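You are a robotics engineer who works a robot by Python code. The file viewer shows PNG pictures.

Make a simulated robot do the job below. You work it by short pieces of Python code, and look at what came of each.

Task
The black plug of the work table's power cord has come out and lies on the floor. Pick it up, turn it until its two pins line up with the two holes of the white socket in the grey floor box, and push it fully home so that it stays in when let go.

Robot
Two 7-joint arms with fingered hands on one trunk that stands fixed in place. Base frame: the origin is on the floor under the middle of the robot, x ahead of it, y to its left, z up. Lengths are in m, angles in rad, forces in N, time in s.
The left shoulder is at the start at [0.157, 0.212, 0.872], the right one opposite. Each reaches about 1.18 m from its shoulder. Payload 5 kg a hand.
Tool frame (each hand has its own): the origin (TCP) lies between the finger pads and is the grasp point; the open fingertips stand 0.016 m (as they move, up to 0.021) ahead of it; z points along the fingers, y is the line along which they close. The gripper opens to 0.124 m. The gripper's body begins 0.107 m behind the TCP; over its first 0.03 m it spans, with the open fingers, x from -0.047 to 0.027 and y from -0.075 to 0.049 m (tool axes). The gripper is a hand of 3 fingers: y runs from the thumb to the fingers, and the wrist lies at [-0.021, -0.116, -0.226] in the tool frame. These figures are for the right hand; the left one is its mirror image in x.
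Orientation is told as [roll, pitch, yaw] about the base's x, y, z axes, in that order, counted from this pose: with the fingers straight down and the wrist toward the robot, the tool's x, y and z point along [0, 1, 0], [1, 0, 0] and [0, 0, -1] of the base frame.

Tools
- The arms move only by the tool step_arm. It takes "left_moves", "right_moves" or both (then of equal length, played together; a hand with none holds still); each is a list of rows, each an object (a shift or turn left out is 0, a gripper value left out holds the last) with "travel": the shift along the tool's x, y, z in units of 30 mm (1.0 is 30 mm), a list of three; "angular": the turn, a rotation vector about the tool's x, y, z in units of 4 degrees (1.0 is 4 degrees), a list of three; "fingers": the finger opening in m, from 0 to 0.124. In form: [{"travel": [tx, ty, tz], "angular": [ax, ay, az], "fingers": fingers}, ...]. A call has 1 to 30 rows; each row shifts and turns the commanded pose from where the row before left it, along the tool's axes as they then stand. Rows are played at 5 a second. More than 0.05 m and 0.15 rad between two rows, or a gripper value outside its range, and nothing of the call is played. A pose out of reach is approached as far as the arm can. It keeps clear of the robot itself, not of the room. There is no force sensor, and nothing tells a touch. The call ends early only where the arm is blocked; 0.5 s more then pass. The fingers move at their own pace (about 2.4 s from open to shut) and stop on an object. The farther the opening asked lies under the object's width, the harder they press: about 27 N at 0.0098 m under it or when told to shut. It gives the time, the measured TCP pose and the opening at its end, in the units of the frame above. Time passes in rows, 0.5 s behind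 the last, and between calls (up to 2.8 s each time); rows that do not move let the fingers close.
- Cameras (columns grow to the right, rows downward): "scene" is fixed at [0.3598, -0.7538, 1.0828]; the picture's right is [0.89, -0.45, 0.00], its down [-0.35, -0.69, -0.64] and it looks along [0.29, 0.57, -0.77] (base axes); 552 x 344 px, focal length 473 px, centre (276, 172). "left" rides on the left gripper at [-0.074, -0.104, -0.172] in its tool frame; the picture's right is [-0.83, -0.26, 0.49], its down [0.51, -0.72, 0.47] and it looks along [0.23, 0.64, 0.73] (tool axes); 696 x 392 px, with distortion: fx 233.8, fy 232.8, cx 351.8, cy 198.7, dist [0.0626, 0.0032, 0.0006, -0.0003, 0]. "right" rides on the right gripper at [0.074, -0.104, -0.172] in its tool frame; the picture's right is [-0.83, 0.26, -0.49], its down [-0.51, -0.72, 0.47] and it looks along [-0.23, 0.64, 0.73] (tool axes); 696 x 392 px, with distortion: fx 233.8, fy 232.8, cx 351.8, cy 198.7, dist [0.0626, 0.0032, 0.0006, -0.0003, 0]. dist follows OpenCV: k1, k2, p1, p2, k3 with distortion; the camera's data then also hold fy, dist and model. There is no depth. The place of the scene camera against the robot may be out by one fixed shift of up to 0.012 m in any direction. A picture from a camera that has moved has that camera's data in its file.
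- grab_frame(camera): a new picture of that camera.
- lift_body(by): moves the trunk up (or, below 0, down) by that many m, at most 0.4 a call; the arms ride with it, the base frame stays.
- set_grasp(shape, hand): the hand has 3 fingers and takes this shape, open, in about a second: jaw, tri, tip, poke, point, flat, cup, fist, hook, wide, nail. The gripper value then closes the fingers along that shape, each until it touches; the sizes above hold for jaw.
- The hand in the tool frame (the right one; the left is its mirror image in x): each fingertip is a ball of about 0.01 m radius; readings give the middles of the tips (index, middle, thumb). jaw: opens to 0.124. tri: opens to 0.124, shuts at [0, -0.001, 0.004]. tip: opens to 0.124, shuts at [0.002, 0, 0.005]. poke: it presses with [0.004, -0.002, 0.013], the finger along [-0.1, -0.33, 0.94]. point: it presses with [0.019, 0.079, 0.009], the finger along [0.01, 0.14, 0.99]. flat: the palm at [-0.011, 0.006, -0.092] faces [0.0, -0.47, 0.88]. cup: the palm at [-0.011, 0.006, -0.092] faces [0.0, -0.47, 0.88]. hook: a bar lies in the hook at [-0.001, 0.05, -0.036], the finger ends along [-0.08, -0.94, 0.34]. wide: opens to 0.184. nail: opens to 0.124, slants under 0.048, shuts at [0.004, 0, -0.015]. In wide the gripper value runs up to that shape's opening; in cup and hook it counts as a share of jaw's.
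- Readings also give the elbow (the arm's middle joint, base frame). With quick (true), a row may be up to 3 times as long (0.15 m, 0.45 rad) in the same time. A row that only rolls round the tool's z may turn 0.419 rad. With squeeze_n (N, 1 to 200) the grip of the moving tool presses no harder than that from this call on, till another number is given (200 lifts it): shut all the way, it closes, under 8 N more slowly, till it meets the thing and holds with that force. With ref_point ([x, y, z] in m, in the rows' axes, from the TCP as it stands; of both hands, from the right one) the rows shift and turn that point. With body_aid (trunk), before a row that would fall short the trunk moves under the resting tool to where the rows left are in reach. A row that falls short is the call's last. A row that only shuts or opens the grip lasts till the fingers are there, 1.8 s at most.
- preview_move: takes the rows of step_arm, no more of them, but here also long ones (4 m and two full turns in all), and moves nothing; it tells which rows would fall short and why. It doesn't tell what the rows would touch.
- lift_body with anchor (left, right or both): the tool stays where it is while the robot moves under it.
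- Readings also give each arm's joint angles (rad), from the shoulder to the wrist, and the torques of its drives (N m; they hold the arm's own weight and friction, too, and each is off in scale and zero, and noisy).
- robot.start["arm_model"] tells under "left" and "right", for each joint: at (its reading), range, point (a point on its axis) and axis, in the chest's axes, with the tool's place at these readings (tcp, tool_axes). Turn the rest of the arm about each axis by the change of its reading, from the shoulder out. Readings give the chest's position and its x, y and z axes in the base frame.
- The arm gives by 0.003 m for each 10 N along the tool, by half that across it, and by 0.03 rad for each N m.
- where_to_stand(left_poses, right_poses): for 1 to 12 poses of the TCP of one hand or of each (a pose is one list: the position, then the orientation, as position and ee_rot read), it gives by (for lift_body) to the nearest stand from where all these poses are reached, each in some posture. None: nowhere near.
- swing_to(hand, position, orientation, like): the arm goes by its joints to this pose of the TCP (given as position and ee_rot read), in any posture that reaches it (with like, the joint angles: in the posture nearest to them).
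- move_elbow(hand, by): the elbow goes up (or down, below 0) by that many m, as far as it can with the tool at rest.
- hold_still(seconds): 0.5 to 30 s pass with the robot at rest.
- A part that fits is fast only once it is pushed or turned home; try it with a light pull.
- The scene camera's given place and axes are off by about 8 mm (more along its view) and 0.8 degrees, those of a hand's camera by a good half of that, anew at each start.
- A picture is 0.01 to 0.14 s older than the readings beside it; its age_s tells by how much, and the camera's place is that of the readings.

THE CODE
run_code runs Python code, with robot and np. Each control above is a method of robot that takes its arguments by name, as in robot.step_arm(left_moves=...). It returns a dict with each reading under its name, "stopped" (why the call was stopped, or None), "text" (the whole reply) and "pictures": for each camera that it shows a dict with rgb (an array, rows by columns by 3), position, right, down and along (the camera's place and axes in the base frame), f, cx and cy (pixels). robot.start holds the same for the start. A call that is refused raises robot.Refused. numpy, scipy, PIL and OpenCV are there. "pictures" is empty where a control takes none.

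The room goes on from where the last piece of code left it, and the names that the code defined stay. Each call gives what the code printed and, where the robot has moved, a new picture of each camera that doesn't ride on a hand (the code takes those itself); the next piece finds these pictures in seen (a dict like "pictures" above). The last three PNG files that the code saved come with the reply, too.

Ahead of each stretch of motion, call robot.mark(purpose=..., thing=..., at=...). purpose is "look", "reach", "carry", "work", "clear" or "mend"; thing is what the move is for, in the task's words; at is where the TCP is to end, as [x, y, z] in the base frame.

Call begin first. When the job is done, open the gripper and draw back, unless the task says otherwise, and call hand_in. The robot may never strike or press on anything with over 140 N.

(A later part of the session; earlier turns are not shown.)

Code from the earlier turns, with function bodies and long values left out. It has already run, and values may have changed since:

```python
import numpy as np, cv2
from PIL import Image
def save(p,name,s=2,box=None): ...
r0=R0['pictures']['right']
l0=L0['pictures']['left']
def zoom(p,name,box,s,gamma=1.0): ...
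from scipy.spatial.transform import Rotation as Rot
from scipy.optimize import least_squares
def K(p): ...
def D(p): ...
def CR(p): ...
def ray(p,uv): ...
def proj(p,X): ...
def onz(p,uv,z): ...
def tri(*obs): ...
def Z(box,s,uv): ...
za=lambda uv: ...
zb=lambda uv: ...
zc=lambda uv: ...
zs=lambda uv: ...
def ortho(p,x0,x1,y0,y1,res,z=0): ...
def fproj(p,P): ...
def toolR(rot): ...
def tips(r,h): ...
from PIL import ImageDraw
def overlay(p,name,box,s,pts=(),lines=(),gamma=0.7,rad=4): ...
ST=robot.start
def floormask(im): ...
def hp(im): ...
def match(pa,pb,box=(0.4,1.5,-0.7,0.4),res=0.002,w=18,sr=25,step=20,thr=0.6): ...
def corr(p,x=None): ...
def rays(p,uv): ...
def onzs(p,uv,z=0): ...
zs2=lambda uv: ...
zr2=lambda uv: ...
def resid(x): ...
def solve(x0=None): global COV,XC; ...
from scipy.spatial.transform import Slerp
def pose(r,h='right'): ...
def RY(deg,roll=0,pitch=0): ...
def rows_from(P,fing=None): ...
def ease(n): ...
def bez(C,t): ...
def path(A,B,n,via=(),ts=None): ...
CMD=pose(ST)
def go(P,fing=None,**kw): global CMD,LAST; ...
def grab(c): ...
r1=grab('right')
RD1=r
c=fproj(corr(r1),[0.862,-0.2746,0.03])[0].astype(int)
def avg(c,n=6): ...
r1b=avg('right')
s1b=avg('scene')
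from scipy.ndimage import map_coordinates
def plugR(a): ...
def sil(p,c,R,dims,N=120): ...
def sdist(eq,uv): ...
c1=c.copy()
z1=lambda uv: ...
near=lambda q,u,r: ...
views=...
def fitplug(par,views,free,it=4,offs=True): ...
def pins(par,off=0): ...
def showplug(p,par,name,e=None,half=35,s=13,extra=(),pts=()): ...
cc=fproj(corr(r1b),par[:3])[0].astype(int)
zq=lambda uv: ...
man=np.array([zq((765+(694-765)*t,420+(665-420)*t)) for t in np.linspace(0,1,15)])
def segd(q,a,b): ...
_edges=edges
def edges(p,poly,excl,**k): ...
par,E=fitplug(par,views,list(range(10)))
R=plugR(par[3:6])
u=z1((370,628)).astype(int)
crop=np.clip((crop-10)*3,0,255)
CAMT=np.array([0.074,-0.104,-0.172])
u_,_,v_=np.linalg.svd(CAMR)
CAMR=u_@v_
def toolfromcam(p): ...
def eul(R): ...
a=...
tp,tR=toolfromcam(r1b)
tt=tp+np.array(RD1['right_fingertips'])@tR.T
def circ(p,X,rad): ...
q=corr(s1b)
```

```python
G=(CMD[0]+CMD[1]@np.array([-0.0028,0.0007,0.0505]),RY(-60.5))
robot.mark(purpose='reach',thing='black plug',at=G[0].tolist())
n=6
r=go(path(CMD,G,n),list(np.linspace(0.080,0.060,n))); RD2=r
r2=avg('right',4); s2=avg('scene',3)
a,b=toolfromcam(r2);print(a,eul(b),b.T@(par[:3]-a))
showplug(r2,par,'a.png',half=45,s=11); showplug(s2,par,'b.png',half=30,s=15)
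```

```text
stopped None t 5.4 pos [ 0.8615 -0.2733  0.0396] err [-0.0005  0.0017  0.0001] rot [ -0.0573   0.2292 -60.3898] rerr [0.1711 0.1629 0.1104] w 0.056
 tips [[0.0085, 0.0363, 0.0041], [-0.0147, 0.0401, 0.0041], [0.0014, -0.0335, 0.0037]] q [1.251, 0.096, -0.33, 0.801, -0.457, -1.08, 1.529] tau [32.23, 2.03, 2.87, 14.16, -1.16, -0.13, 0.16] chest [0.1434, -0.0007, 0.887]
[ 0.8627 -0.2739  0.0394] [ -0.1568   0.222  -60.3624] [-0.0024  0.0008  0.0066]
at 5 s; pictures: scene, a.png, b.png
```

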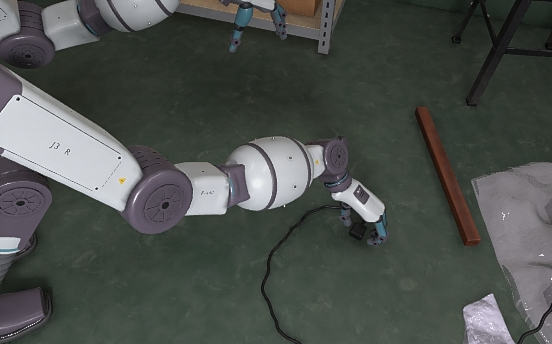

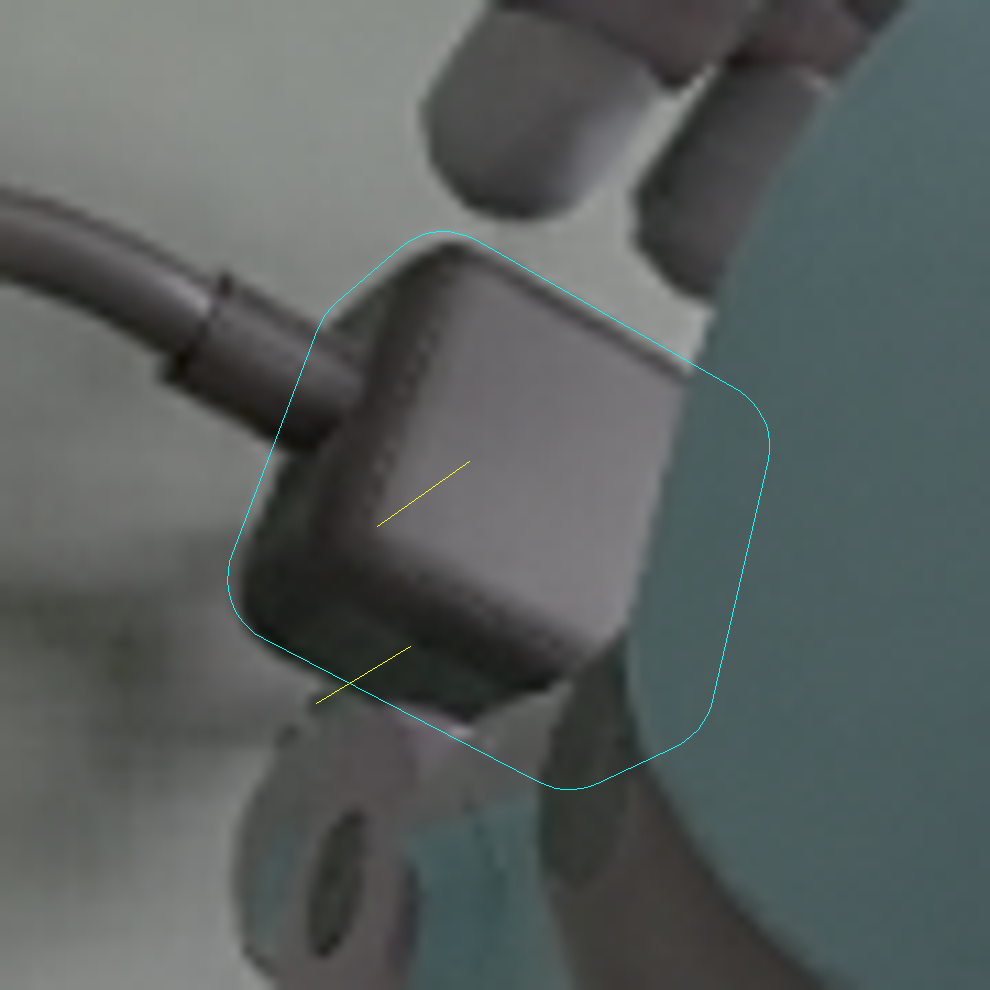

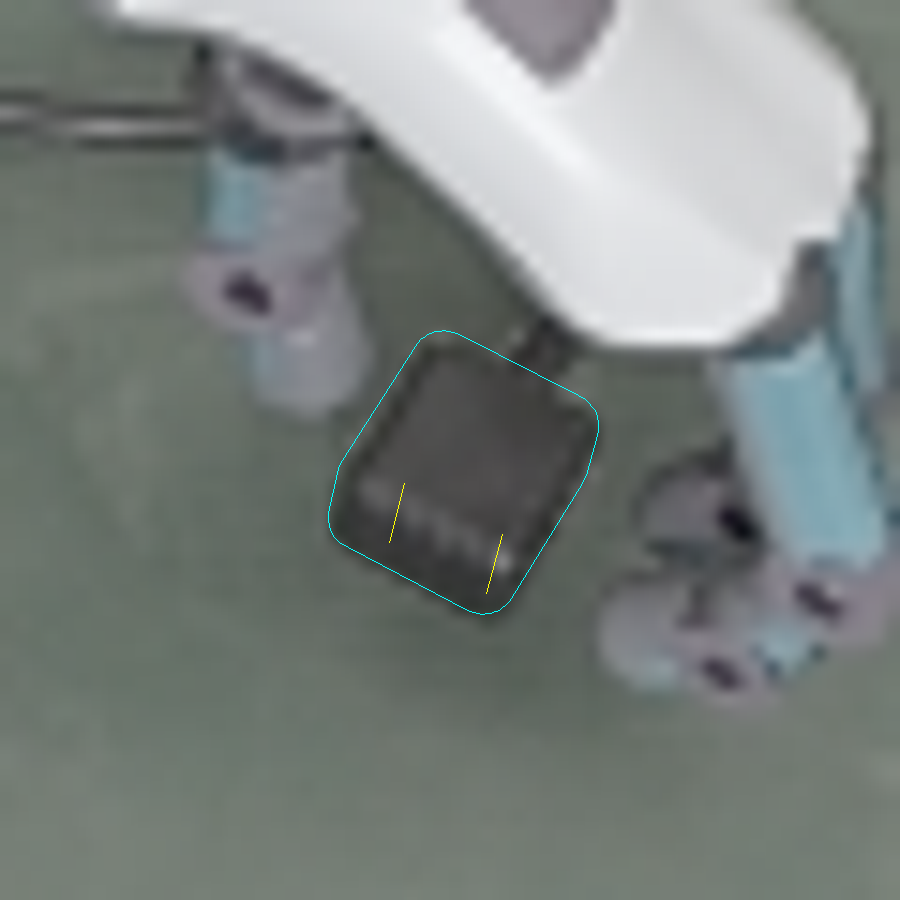

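```python
cc2=fproj(corr(r2),par[:3])[0].astype(int); z2=lambda uv:np.array(Z((cc2[0]-45,cc2[1]-45),11,uv))
ex2=lambda q:near(q,z2((310,405)),7.5) or q[0]>z2((665,0))[0] or (q[1]>z2((0,655))[1])
M4=match(corr(s1b),corr(r2),box=(0.6,1.3,-0.75,0.0),res=0.0015,w=20,sr=8,step=20)
M5=match(corr(r1b),corr(r2),box=(0.75,1.15,-0.5,-0.1),res=0.0008,w=25,sr=8,step=25)
for M in (M4,M5): print(len(M),np.mean([m[4]-m[3] for m in M],0),np.std([m[4]-m[3] for m in M],0))
views2=views+[(r2,ex2)]
par0=par.copy(); par0[2]=0.031
par2,E=fitplug(par0,views2,list(range(10)))
par2,E=fitplug(par0,views2,[0,1,3,4,5,6,7,8,9])
showplug(r2,par2,'a.png',E[3],half=45,s=11);showplug(r1b,par2,'b.png',E[0],half=45,s=11)
print(b.T@(par2[:3]-a))
```

```text
27 [-0.0012 -0.0001  0.    ] [0.0009 0.0003 0.    ]
122 [-0.0012 -0.0001  0.    ] [0.0003 0.0002 0.    ]
[ 0.8603 -0.2755  0.0336] [29.652  -0.3086 -0.5398] [0.0389 0.0344 0.0239 0.0056] offs [ 0.4302  0.4128 -0.7496 -1.0255 -0.3044 -0.6906 -0.1791 -0.5052] rms px 0.20209316716366718
[ 0.8605 -0.2764  0.031 ] [29.7166 -0.2587 -0.6129] [0.0392 0.0346 0.0242 0.0056] offs [-0.0717  0.5086 -0.5233  0.0811 -0.2239  0.1226 -0.94   -0.1791] rms px 0.21431777635086058
[-0.0031  0.0011  0.0084]
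at 5 s; pictures: a.png, b.png
```

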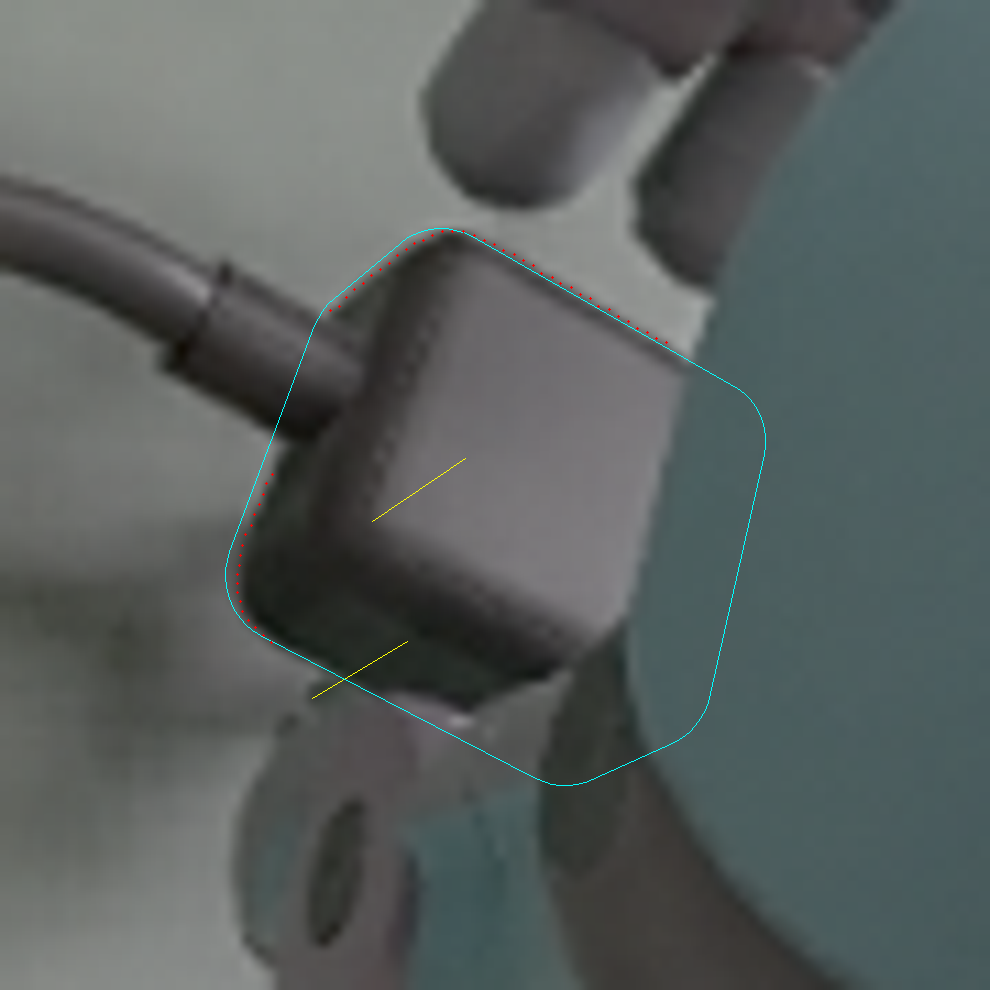

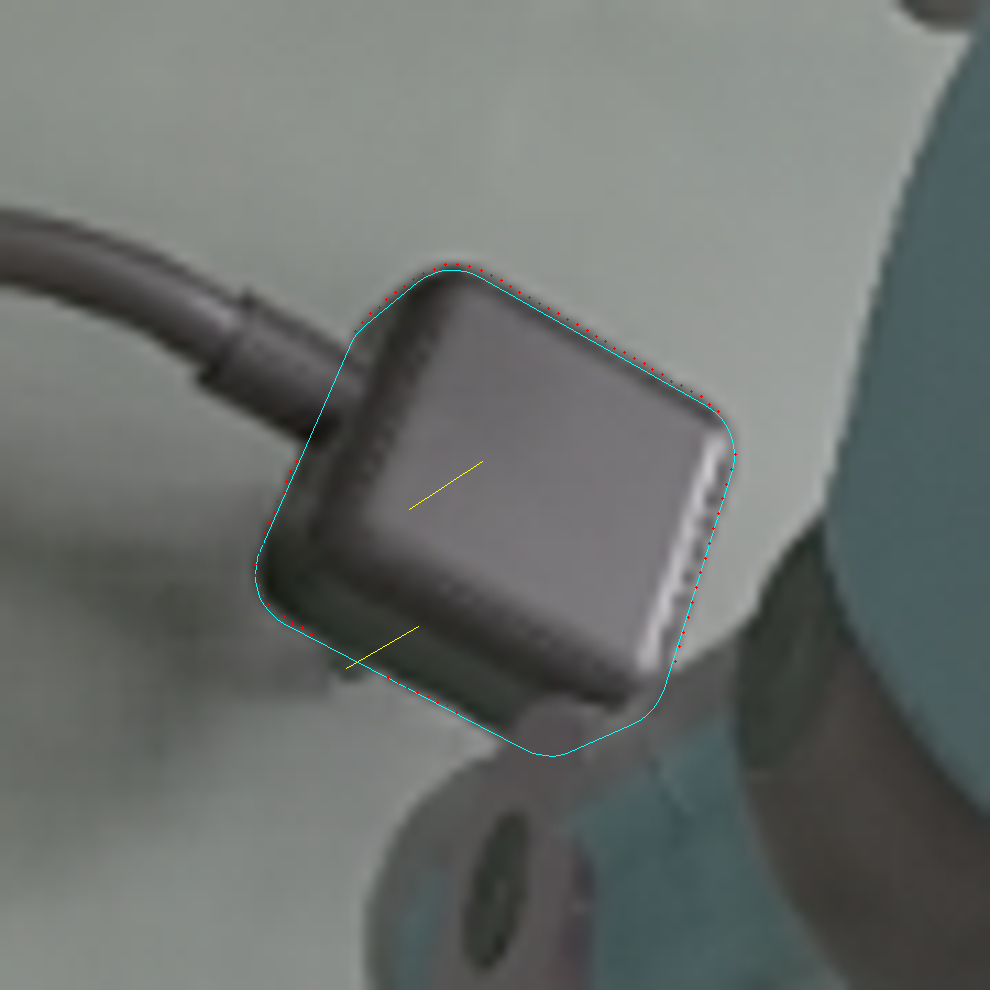

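```python
G2=(CMD[0]+CMD[1]@np.array([0,0,0.0015]),CMD[1])
robot.mark(purpose='reach',thing='black plug',at=G2[0].tolist())
r=go([CMD,G2,G2,G2],[0.046,0.0,0.0]); RD3=r
r3=avg('right',4); s3=avg('scene',3)
a,b=toolfromcam(r3);print(a,eul(b),b.T@(par2[:3]-a))
showplug(r3,par2,'a.png',half=45,s=11); showplug(s3,par2,'b.png',half=30,s=15)
```

```text
stopped None t 7.4 pos [ 0.8625 -0.2741  0.0379] err [ 0.0005  0.0009 -0.0001] rot [ -0.0573   0.2292 -60.3898] rerr [0.1711 0.1629 0.1104] w 0.029
 tips [[0.0082, 0.0239, 0.0051], [-0.0163, 0.0241, 0.0051], [0.0002, -0.0262, 0.0032]] q [1.253, 0.096, -0.33, 0.794, -0.459, -1.075, 1.532] tau [33.65, 1.21, 2.26, 14.34, -1.19, 0.18, 0.16] chest [0.1434, -0.0007, 0.887]
[ 0.8627 -0.2744  0.0373] [ -0.107    0.2357 -60.3574] [-0.0029  0.0006  0.0063]
at 7 s; pictures: scene, a.png, b.png
```

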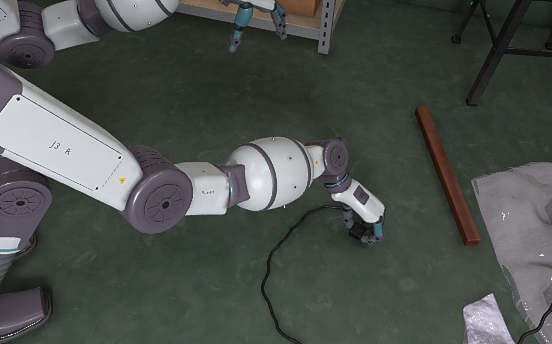

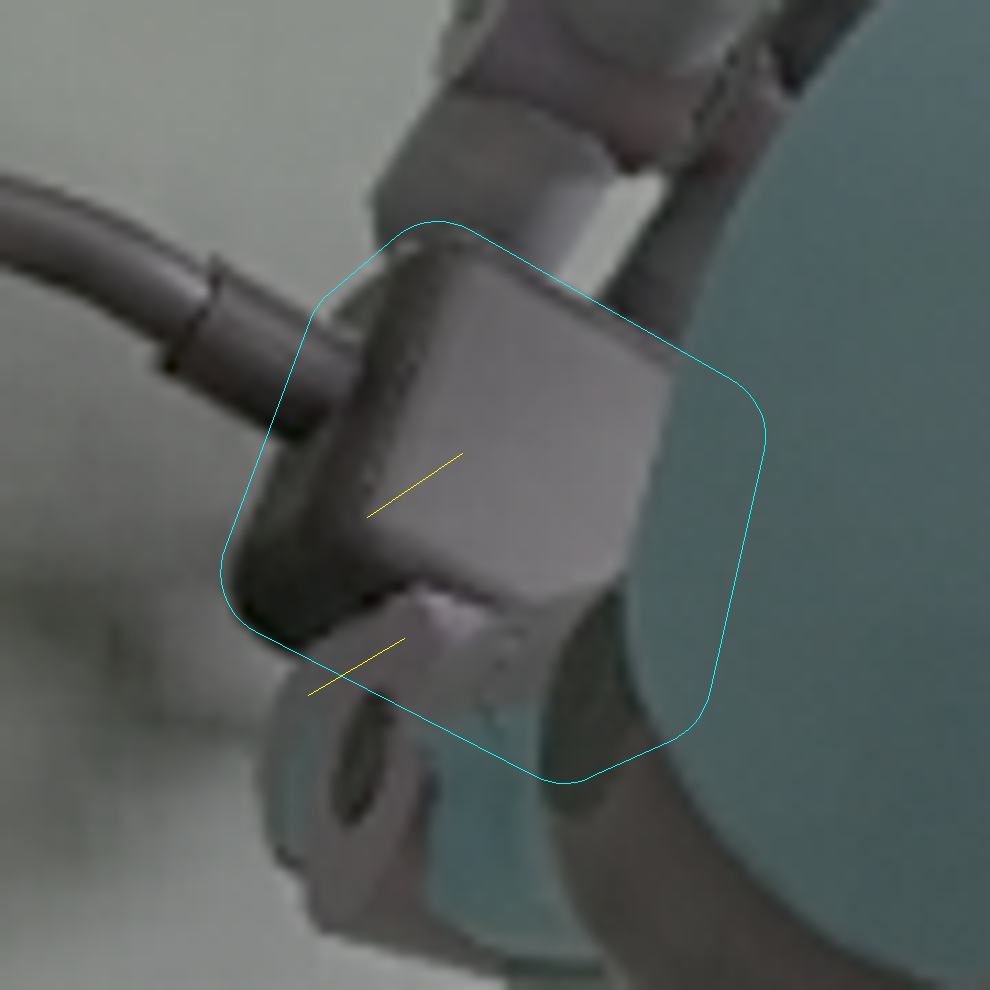

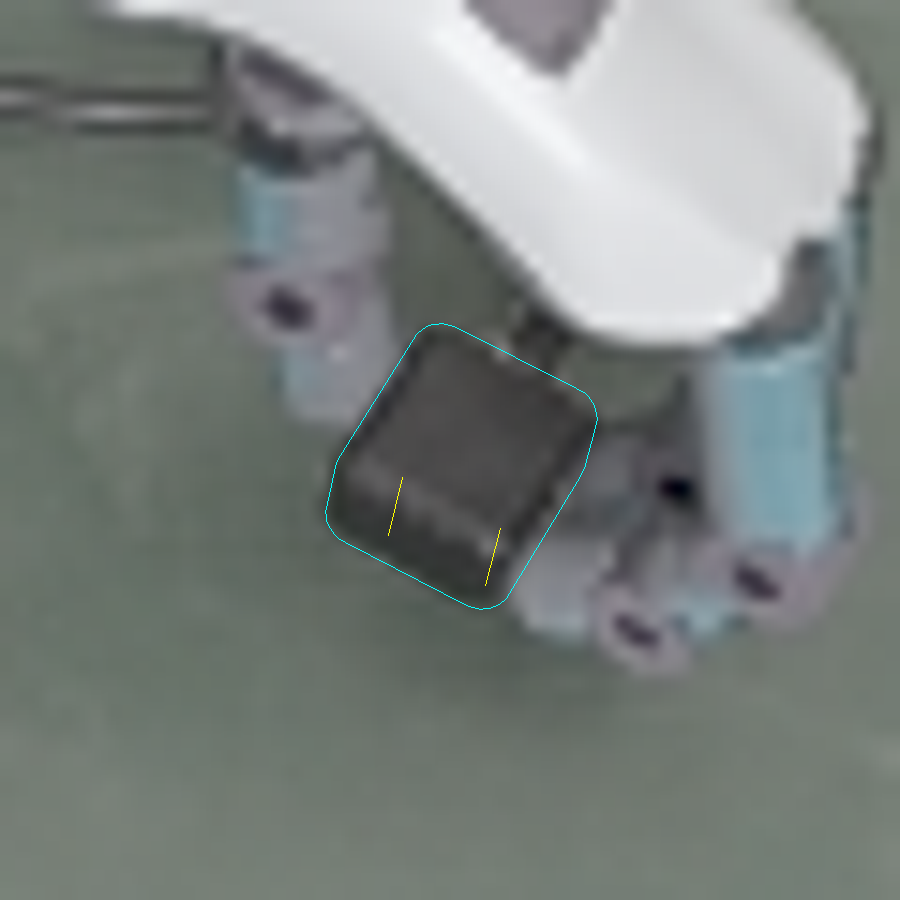

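```python
HV=(np.array([0.7225,-0.0118,0.115]),RY(45))
n=24
ts=ease(n); sl=Slerp([0,1],Rot.from_matrix([CMD[1],HV[1]]))
C=[CMD[0],CMD[0]+[0,0,0.15],[0.71,-0.06,0.21],HV[0]]
u=np.clip((np.linspace(0,1,n+1)-0.08)/0.88,0,1); u=0.4*u+0.6*(0.5-0.5*np.cos(np.pi*u))
P=[(bez(C,t),sl(w).as_matrix()) for t,w in zip(ts,u)]
rows=rows_from(P); print(max(np.linalg.norm(x['travel'])*.03 for x in rows),max(np.linalg.norm(x['angular'])*4 for x in rows))
pv=robot.preview_move(right_moves=rows)['text']; print(pv)
if pv.startswith('every row'):
    robot.mark(purpose='carry',thing='black plug',at=HV[0].tolist())
    r=go(P); RD4=r
    r4=avg('right',5); s4=avg('scene',4); l4=avg('left',5)
    save(r4,'a.png',2); zoom(s4,'b.png',(200,110,340,230),7,0.7); zoom(l4,'c.png',(480,190,696,392),5,0.7)
```

```text
0.024299850770493514 6.701672531069857
every row is in reach
right fingertips at the last pose, as now bent (base frame): [[0.734, 0.012, 0.109], [0.751, -0.005, 0.109], [0.704, -0.029, 0.111]]
stopped None t 12.6 pos [ 0.7247 -0.0119  0.1146] err [ 0.0022 -0.0001 -0.0004] rot [ 0.      0.1146 44.9772] rerr [-0.081   0.081  -0.0228] w 0.0287
 tips [[0.0082, 0.0239, 0.0051], [-0.0163, 0.0241, 0.0051], [0.0002, -0.0262, 0.0032]] q [1.216, 0.459, -1.011, 1.447, 0.586, -0.688, 0.024] tau [26.91, 4.77, 10.18, 13.01, -0.01, 1.24, 0.1] chest [0.1435, -0.0007, 0.8868]
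at 13 s; pictures: scene, a.png, b.png, c.png
```

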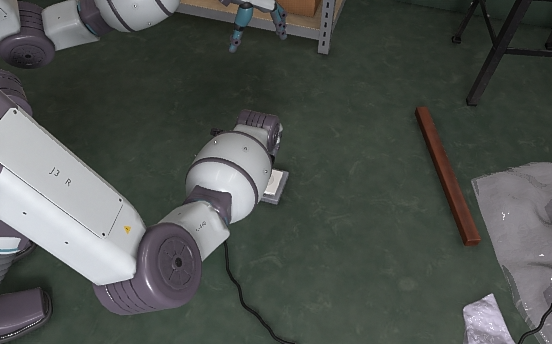

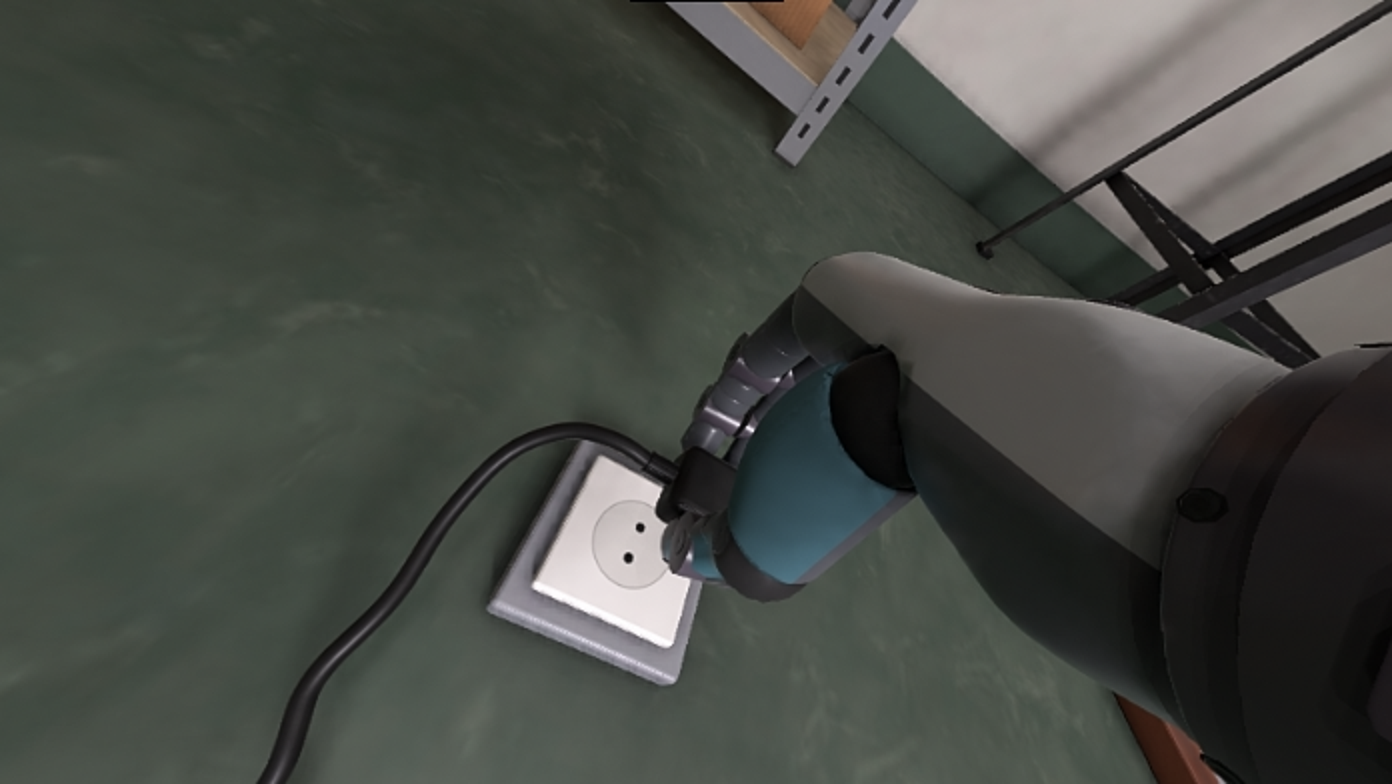

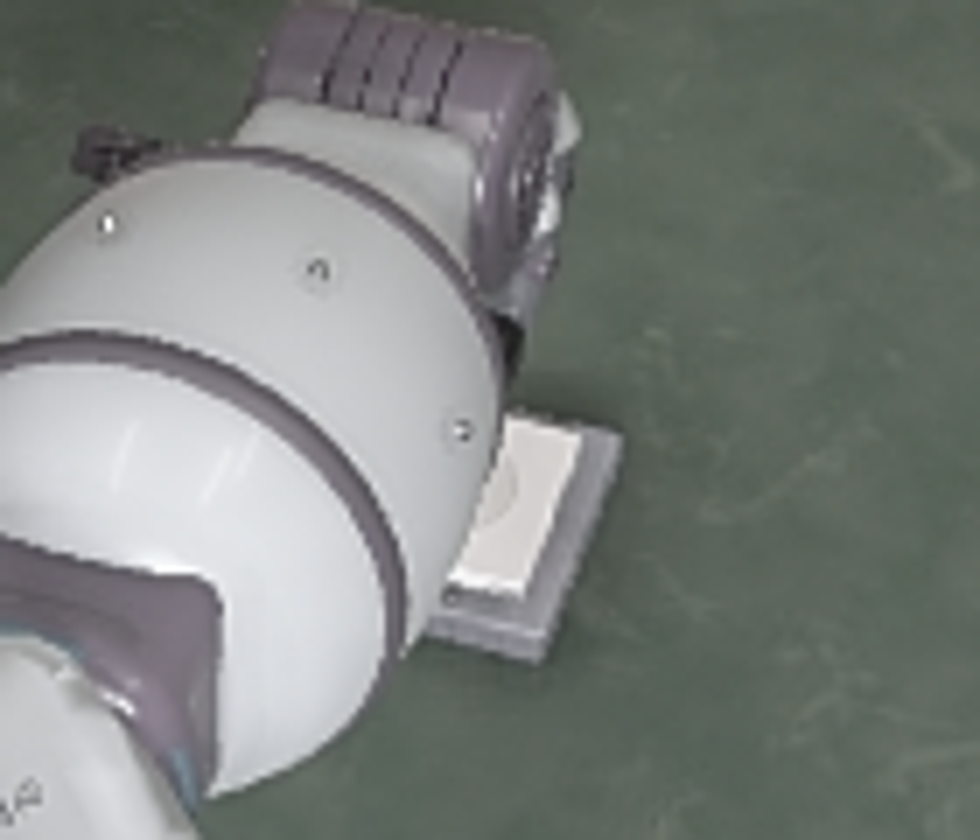

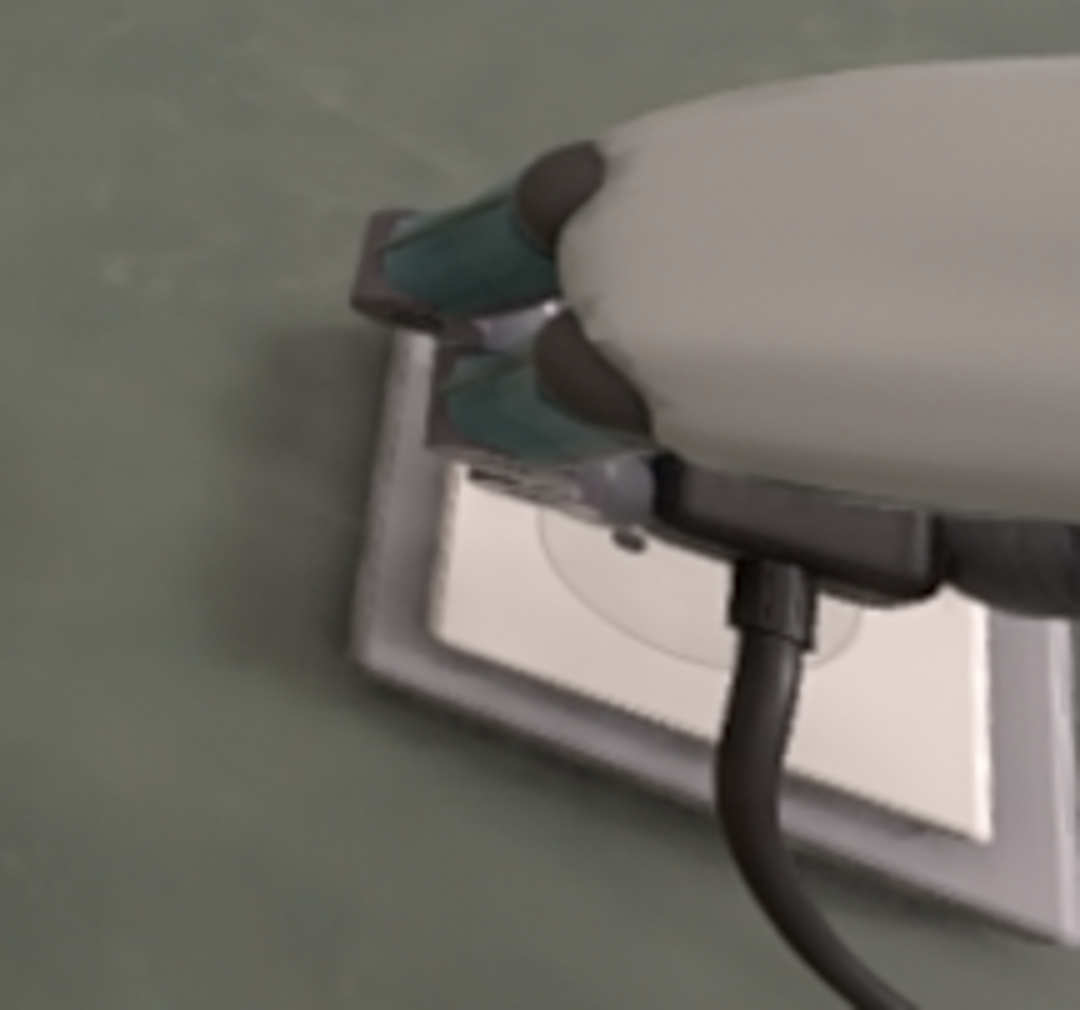

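```python
def blob(p,uv,rad=5):
    g=np.asarray(p['rgb'],float).mean(2); u,v=int(round(uv[0])),int(round(uv[1]))
    yy,xx=np.mgrid[v-rad:v+rad+1,u-rad:u+rad+1]; w=g[v-rad:v+rad+1,u-rad:u+rad+1]
    rr=np.hypot(xx-uv[0],yy-uv[1]); bg=np.median(w[(rr>rad-1.2)&(rr<=rad)])
    m=np.clip(bg-w-0.1*(bg-w.min()),0,None)*(rr<=rad-0.5)
    return np.array([(m*xx).sum(),(m*yy).sum()])/m.sum(), m.sum()/m.max()
h1r,a1=blob(r4,(320,263.3));h2r,a2=blob(r4,(313.7,278.7));print(h1r,h2r,a1,a2)
h1l,_=blob(l0,zc((395,349)),7);h2l,_=blob(l0,zc((541,393)),7);print(h1l,h2l,zc((395,349)),zc((541,393)))
h1s,_=blob(s1b,zs2((495,343)),3);h2s,_=blob(s1b,zs2((461,424)),3);print(h1s,h2s,zs2((495,343)),zs2((461,424)))
print(onz(corr(r4),h1r,0.0303),onz(corr(r4),h2r,0.0303))
print(l0['position'],l4['position'],l0['along'],l4['along'])
a4,b4=toolfromcam(r4);print(a4,eul(b4))
a3,b3=toolfromcam(r3)
pt=b3.T@(par2[:3]-a3)+[0,-0.0015,0]; Rt=b3.T@plugR(par2[3:6])
par4=np.r_[a4+b4@pt,Rot.from_matrix(b4@Rt).as_euler('ZYX'),par2[6:]]
print(par4)
showplug(r4,par4,'a.png',half=45,s=11);showplug(l4,par4,'b.png',half=50,s=10)
# compare in-hand pictures
bx=(305,205,385,285)
A=Image.fromarray(((np.asarray(r3['rgb'])/255)**0.5*255).astype('uint8')).crop(bx).resize((720,720),Image.BICUBIC)
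B=Image.fromarray(((np.asarray(r4['rgb'])/255)**0.5*255).astype('uint8')).crop(bx).resize((720,720),Image.BICUBIC)
Image.fromarray(np.hstack([A,B])).save('c.png')
```

```text
[319.6597 263.3731] [313.761  278.4757] 15.292504200319831 17.716008161751066
[605.2981 297.6858] [629.7153 305.0238] (605.3333333333334, 297.6666666666667) (629.6666666666666, 305.0)
[267.     174.7517] [265.     181.1831] (265.4375, 175.9375) (263.3125, 181.0)
[ 0.73   -0.0079  0.0303] [ 0.7164 -0.0213  0.0303]
[0.7045 0.1258 0.4993] [0.7046 0.1258 0.4992] [ 0.6405  0.2338 -0.7314] [ 0.6404  0.2339 -0.7315]
[ 0.7256 -0.0117  0.1136] [-0.085   0.2359 44.9683]
[ 0.727  -0.0144  0.1073  2.3569 -0.0049 -0.0107  0.0392  0.0346  0.0242  0.0056]
at 13 s; pictures: a.png, b.png, c.png
```

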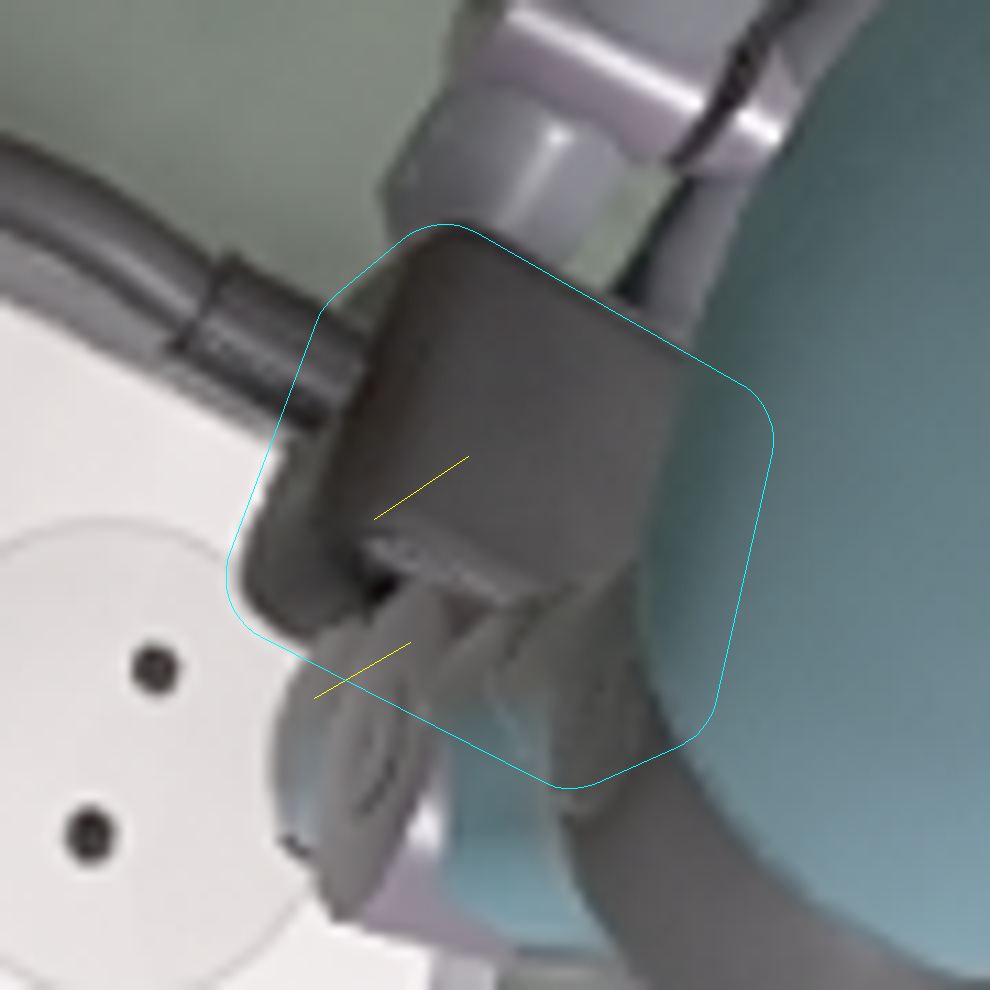

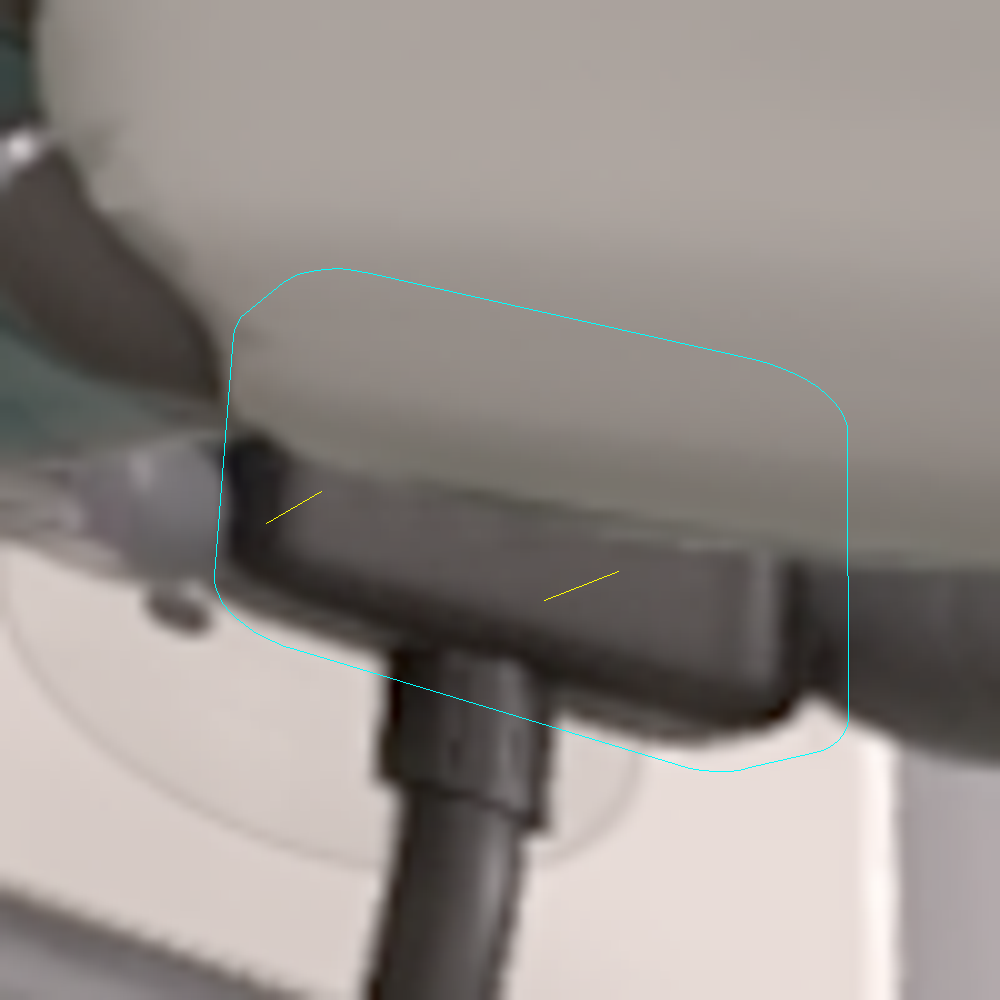

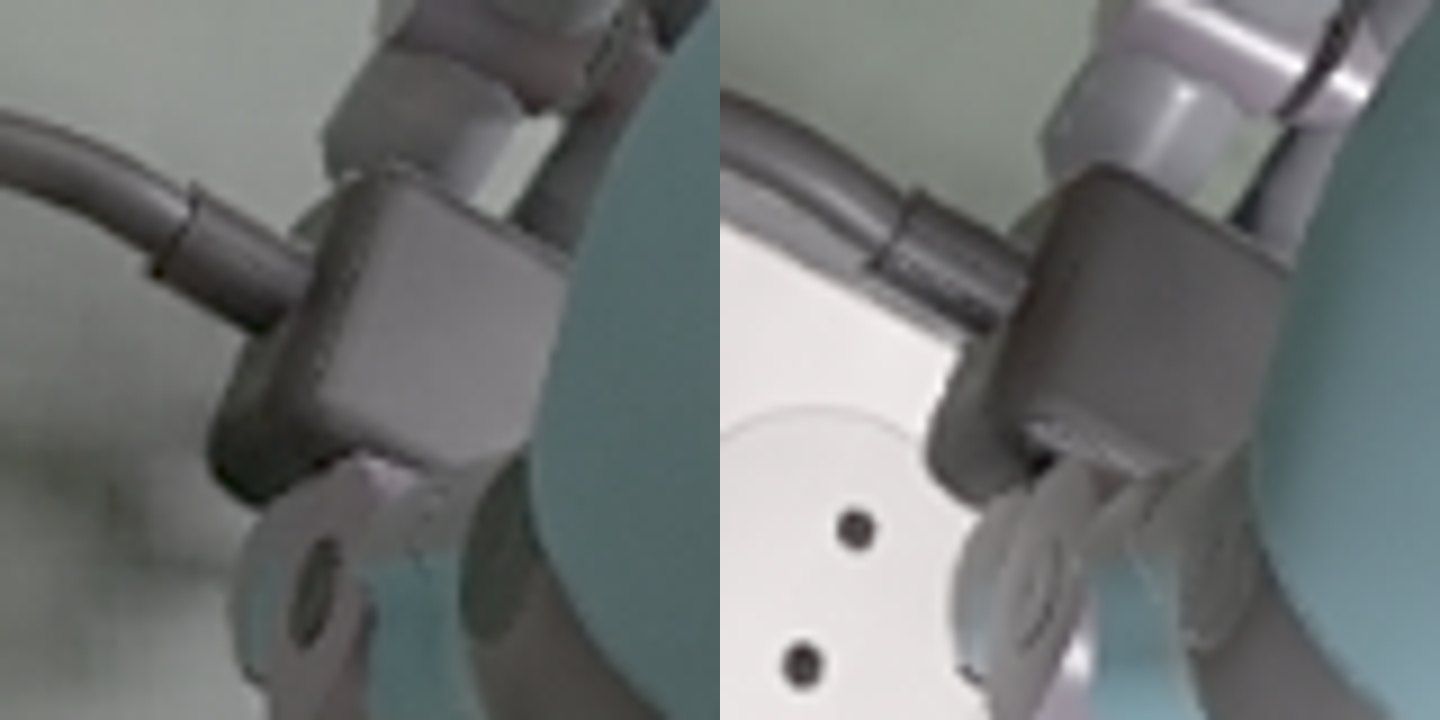

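```python
def cornerview(p,X,name,half=14,s=30):
    q=corr(p);cc=fproj(q,X)[0].astype(int);box=(cc[0]-half,cc[1]-half,cc[0]+half,cc[1]+half)
    return box,overlay(q,None,box,s,gamma=0.55)
M6=match(corr(s1b),corr(r4),box=(0.55,1.25,-0.25,0.45),res=0.0015,w=20,sr=8,step=18)
M7=match(corr(l0),corr(r4),box=(0.6,1.25,-0.25,0.45),res=0.0012,w=22,sr=8,step=20)
M8=match(corr(s1b),corr(l0),box=(0.6,1.4,-0.35,0.45),res=0.0015,w=22,sr=8,step=26)
M9=match(corr(r2),corr(r3),box=(0.75,1.15,-0.5,-0.1),res=0.0008,w=25,sr=8,step=40)
for M in (M6,M7,M8,M9): print(len(M),np.mean([m[4]-m[3] for m in M],0),np.std([m[4]-m[3] for m in M],0))
ims=[];BX={}
for nme,p,pp in (('r1',r1b,par2),('r2',r2,par2),('r3',r3,par2),('r4',r4,par4),('l4',l4,par4),('r0',r0,par2)):
    box,im=cornerview(p,pp[:3]+plugR(pp[3:6])@[0.033,0,0.002],None,half=15,s=15);BX[nme]=box;ims.append(np.array(im))
Image.fromarray(np.vstack([np.hstack(ims[:3]),np.hstack(ims[3:])])).save('a.png');print(BX)
g=np.asarray(s1b['rgb'],float).mean(2);print(g[172:185,259:270].round())
```

```text
152 [-0.0019 -0.0014  0.    ] [0.0009 0.0009 0.    ]
84 [-0.0022 -0.0014  0.    ] [0.0007 0.0005 0.    ]
78 [-0.0001 -0.0001  0.    ] [0.0003 0.0004 0.    ]
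49 [ 0.0002 -0.      0.    ] [0.0003 0.0002 0.    ]
{'r1': (np.int64(291), np.int64(234), np.int64(321), np.int64(264)), 'r2': (np.int64(307), np.int64(215), np.int64(337), np.int64(245)), 'r3': (np.int64(307), np.int64(214), np.int64(337), np.int64(244)), 'r4': (np.int64(307), np.int64(216), np.int64(337), np.int64(246)), 'l4': (np.int64(623), np.int64(304), np.int64(653), np.int64(334)), 'r0': (np.int64(232), np.int64(107), np.int64(262), np.int64(137))}
[[220. 220. 218. 218. 217. 212. 219. 142. 146. 108.  91.]
 [221. 221. 220. 219. 218. 213. 216. 178. 147. 120.  95.]
 [223. 222. 220. 219. 217. 216. 212. 217. 136. 139.  99.]
 [224. 223. 221. 219. 218. 216. 211. 218. 168. 154. 107.]
 [228. 225. 222. 220. 219. 216. 213. 215. 181. 148. 115.]
 [231. 228. 224. 222. 220. 218. 217. 212. 199. 136. 126.]
 [233. 229. 226. 223. 220. 219. 218. 213. 218. 117. 132.]
 [234. 230. 225. 222. 221. 218. 218. 212. 218. 163. 134.]
 [234. 229. 226. 222. 221. 219. 217. 215. 215. 182. 124.]
 [232. 228. 224. 222. 219. 218. 217. 216. 212. 205. 118.]
 [230. 227. 223. 221. 219. 218. 217. 216. 212. 223. 110.]
 [227. 224. 222. 220. 219. 218. 217. 217. 213. 220. 100.]
 [225. 223. 222. 220. 218. 217. 216. 215. 212. 220. 131.]]
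at 13 s; pictures: a.png
```

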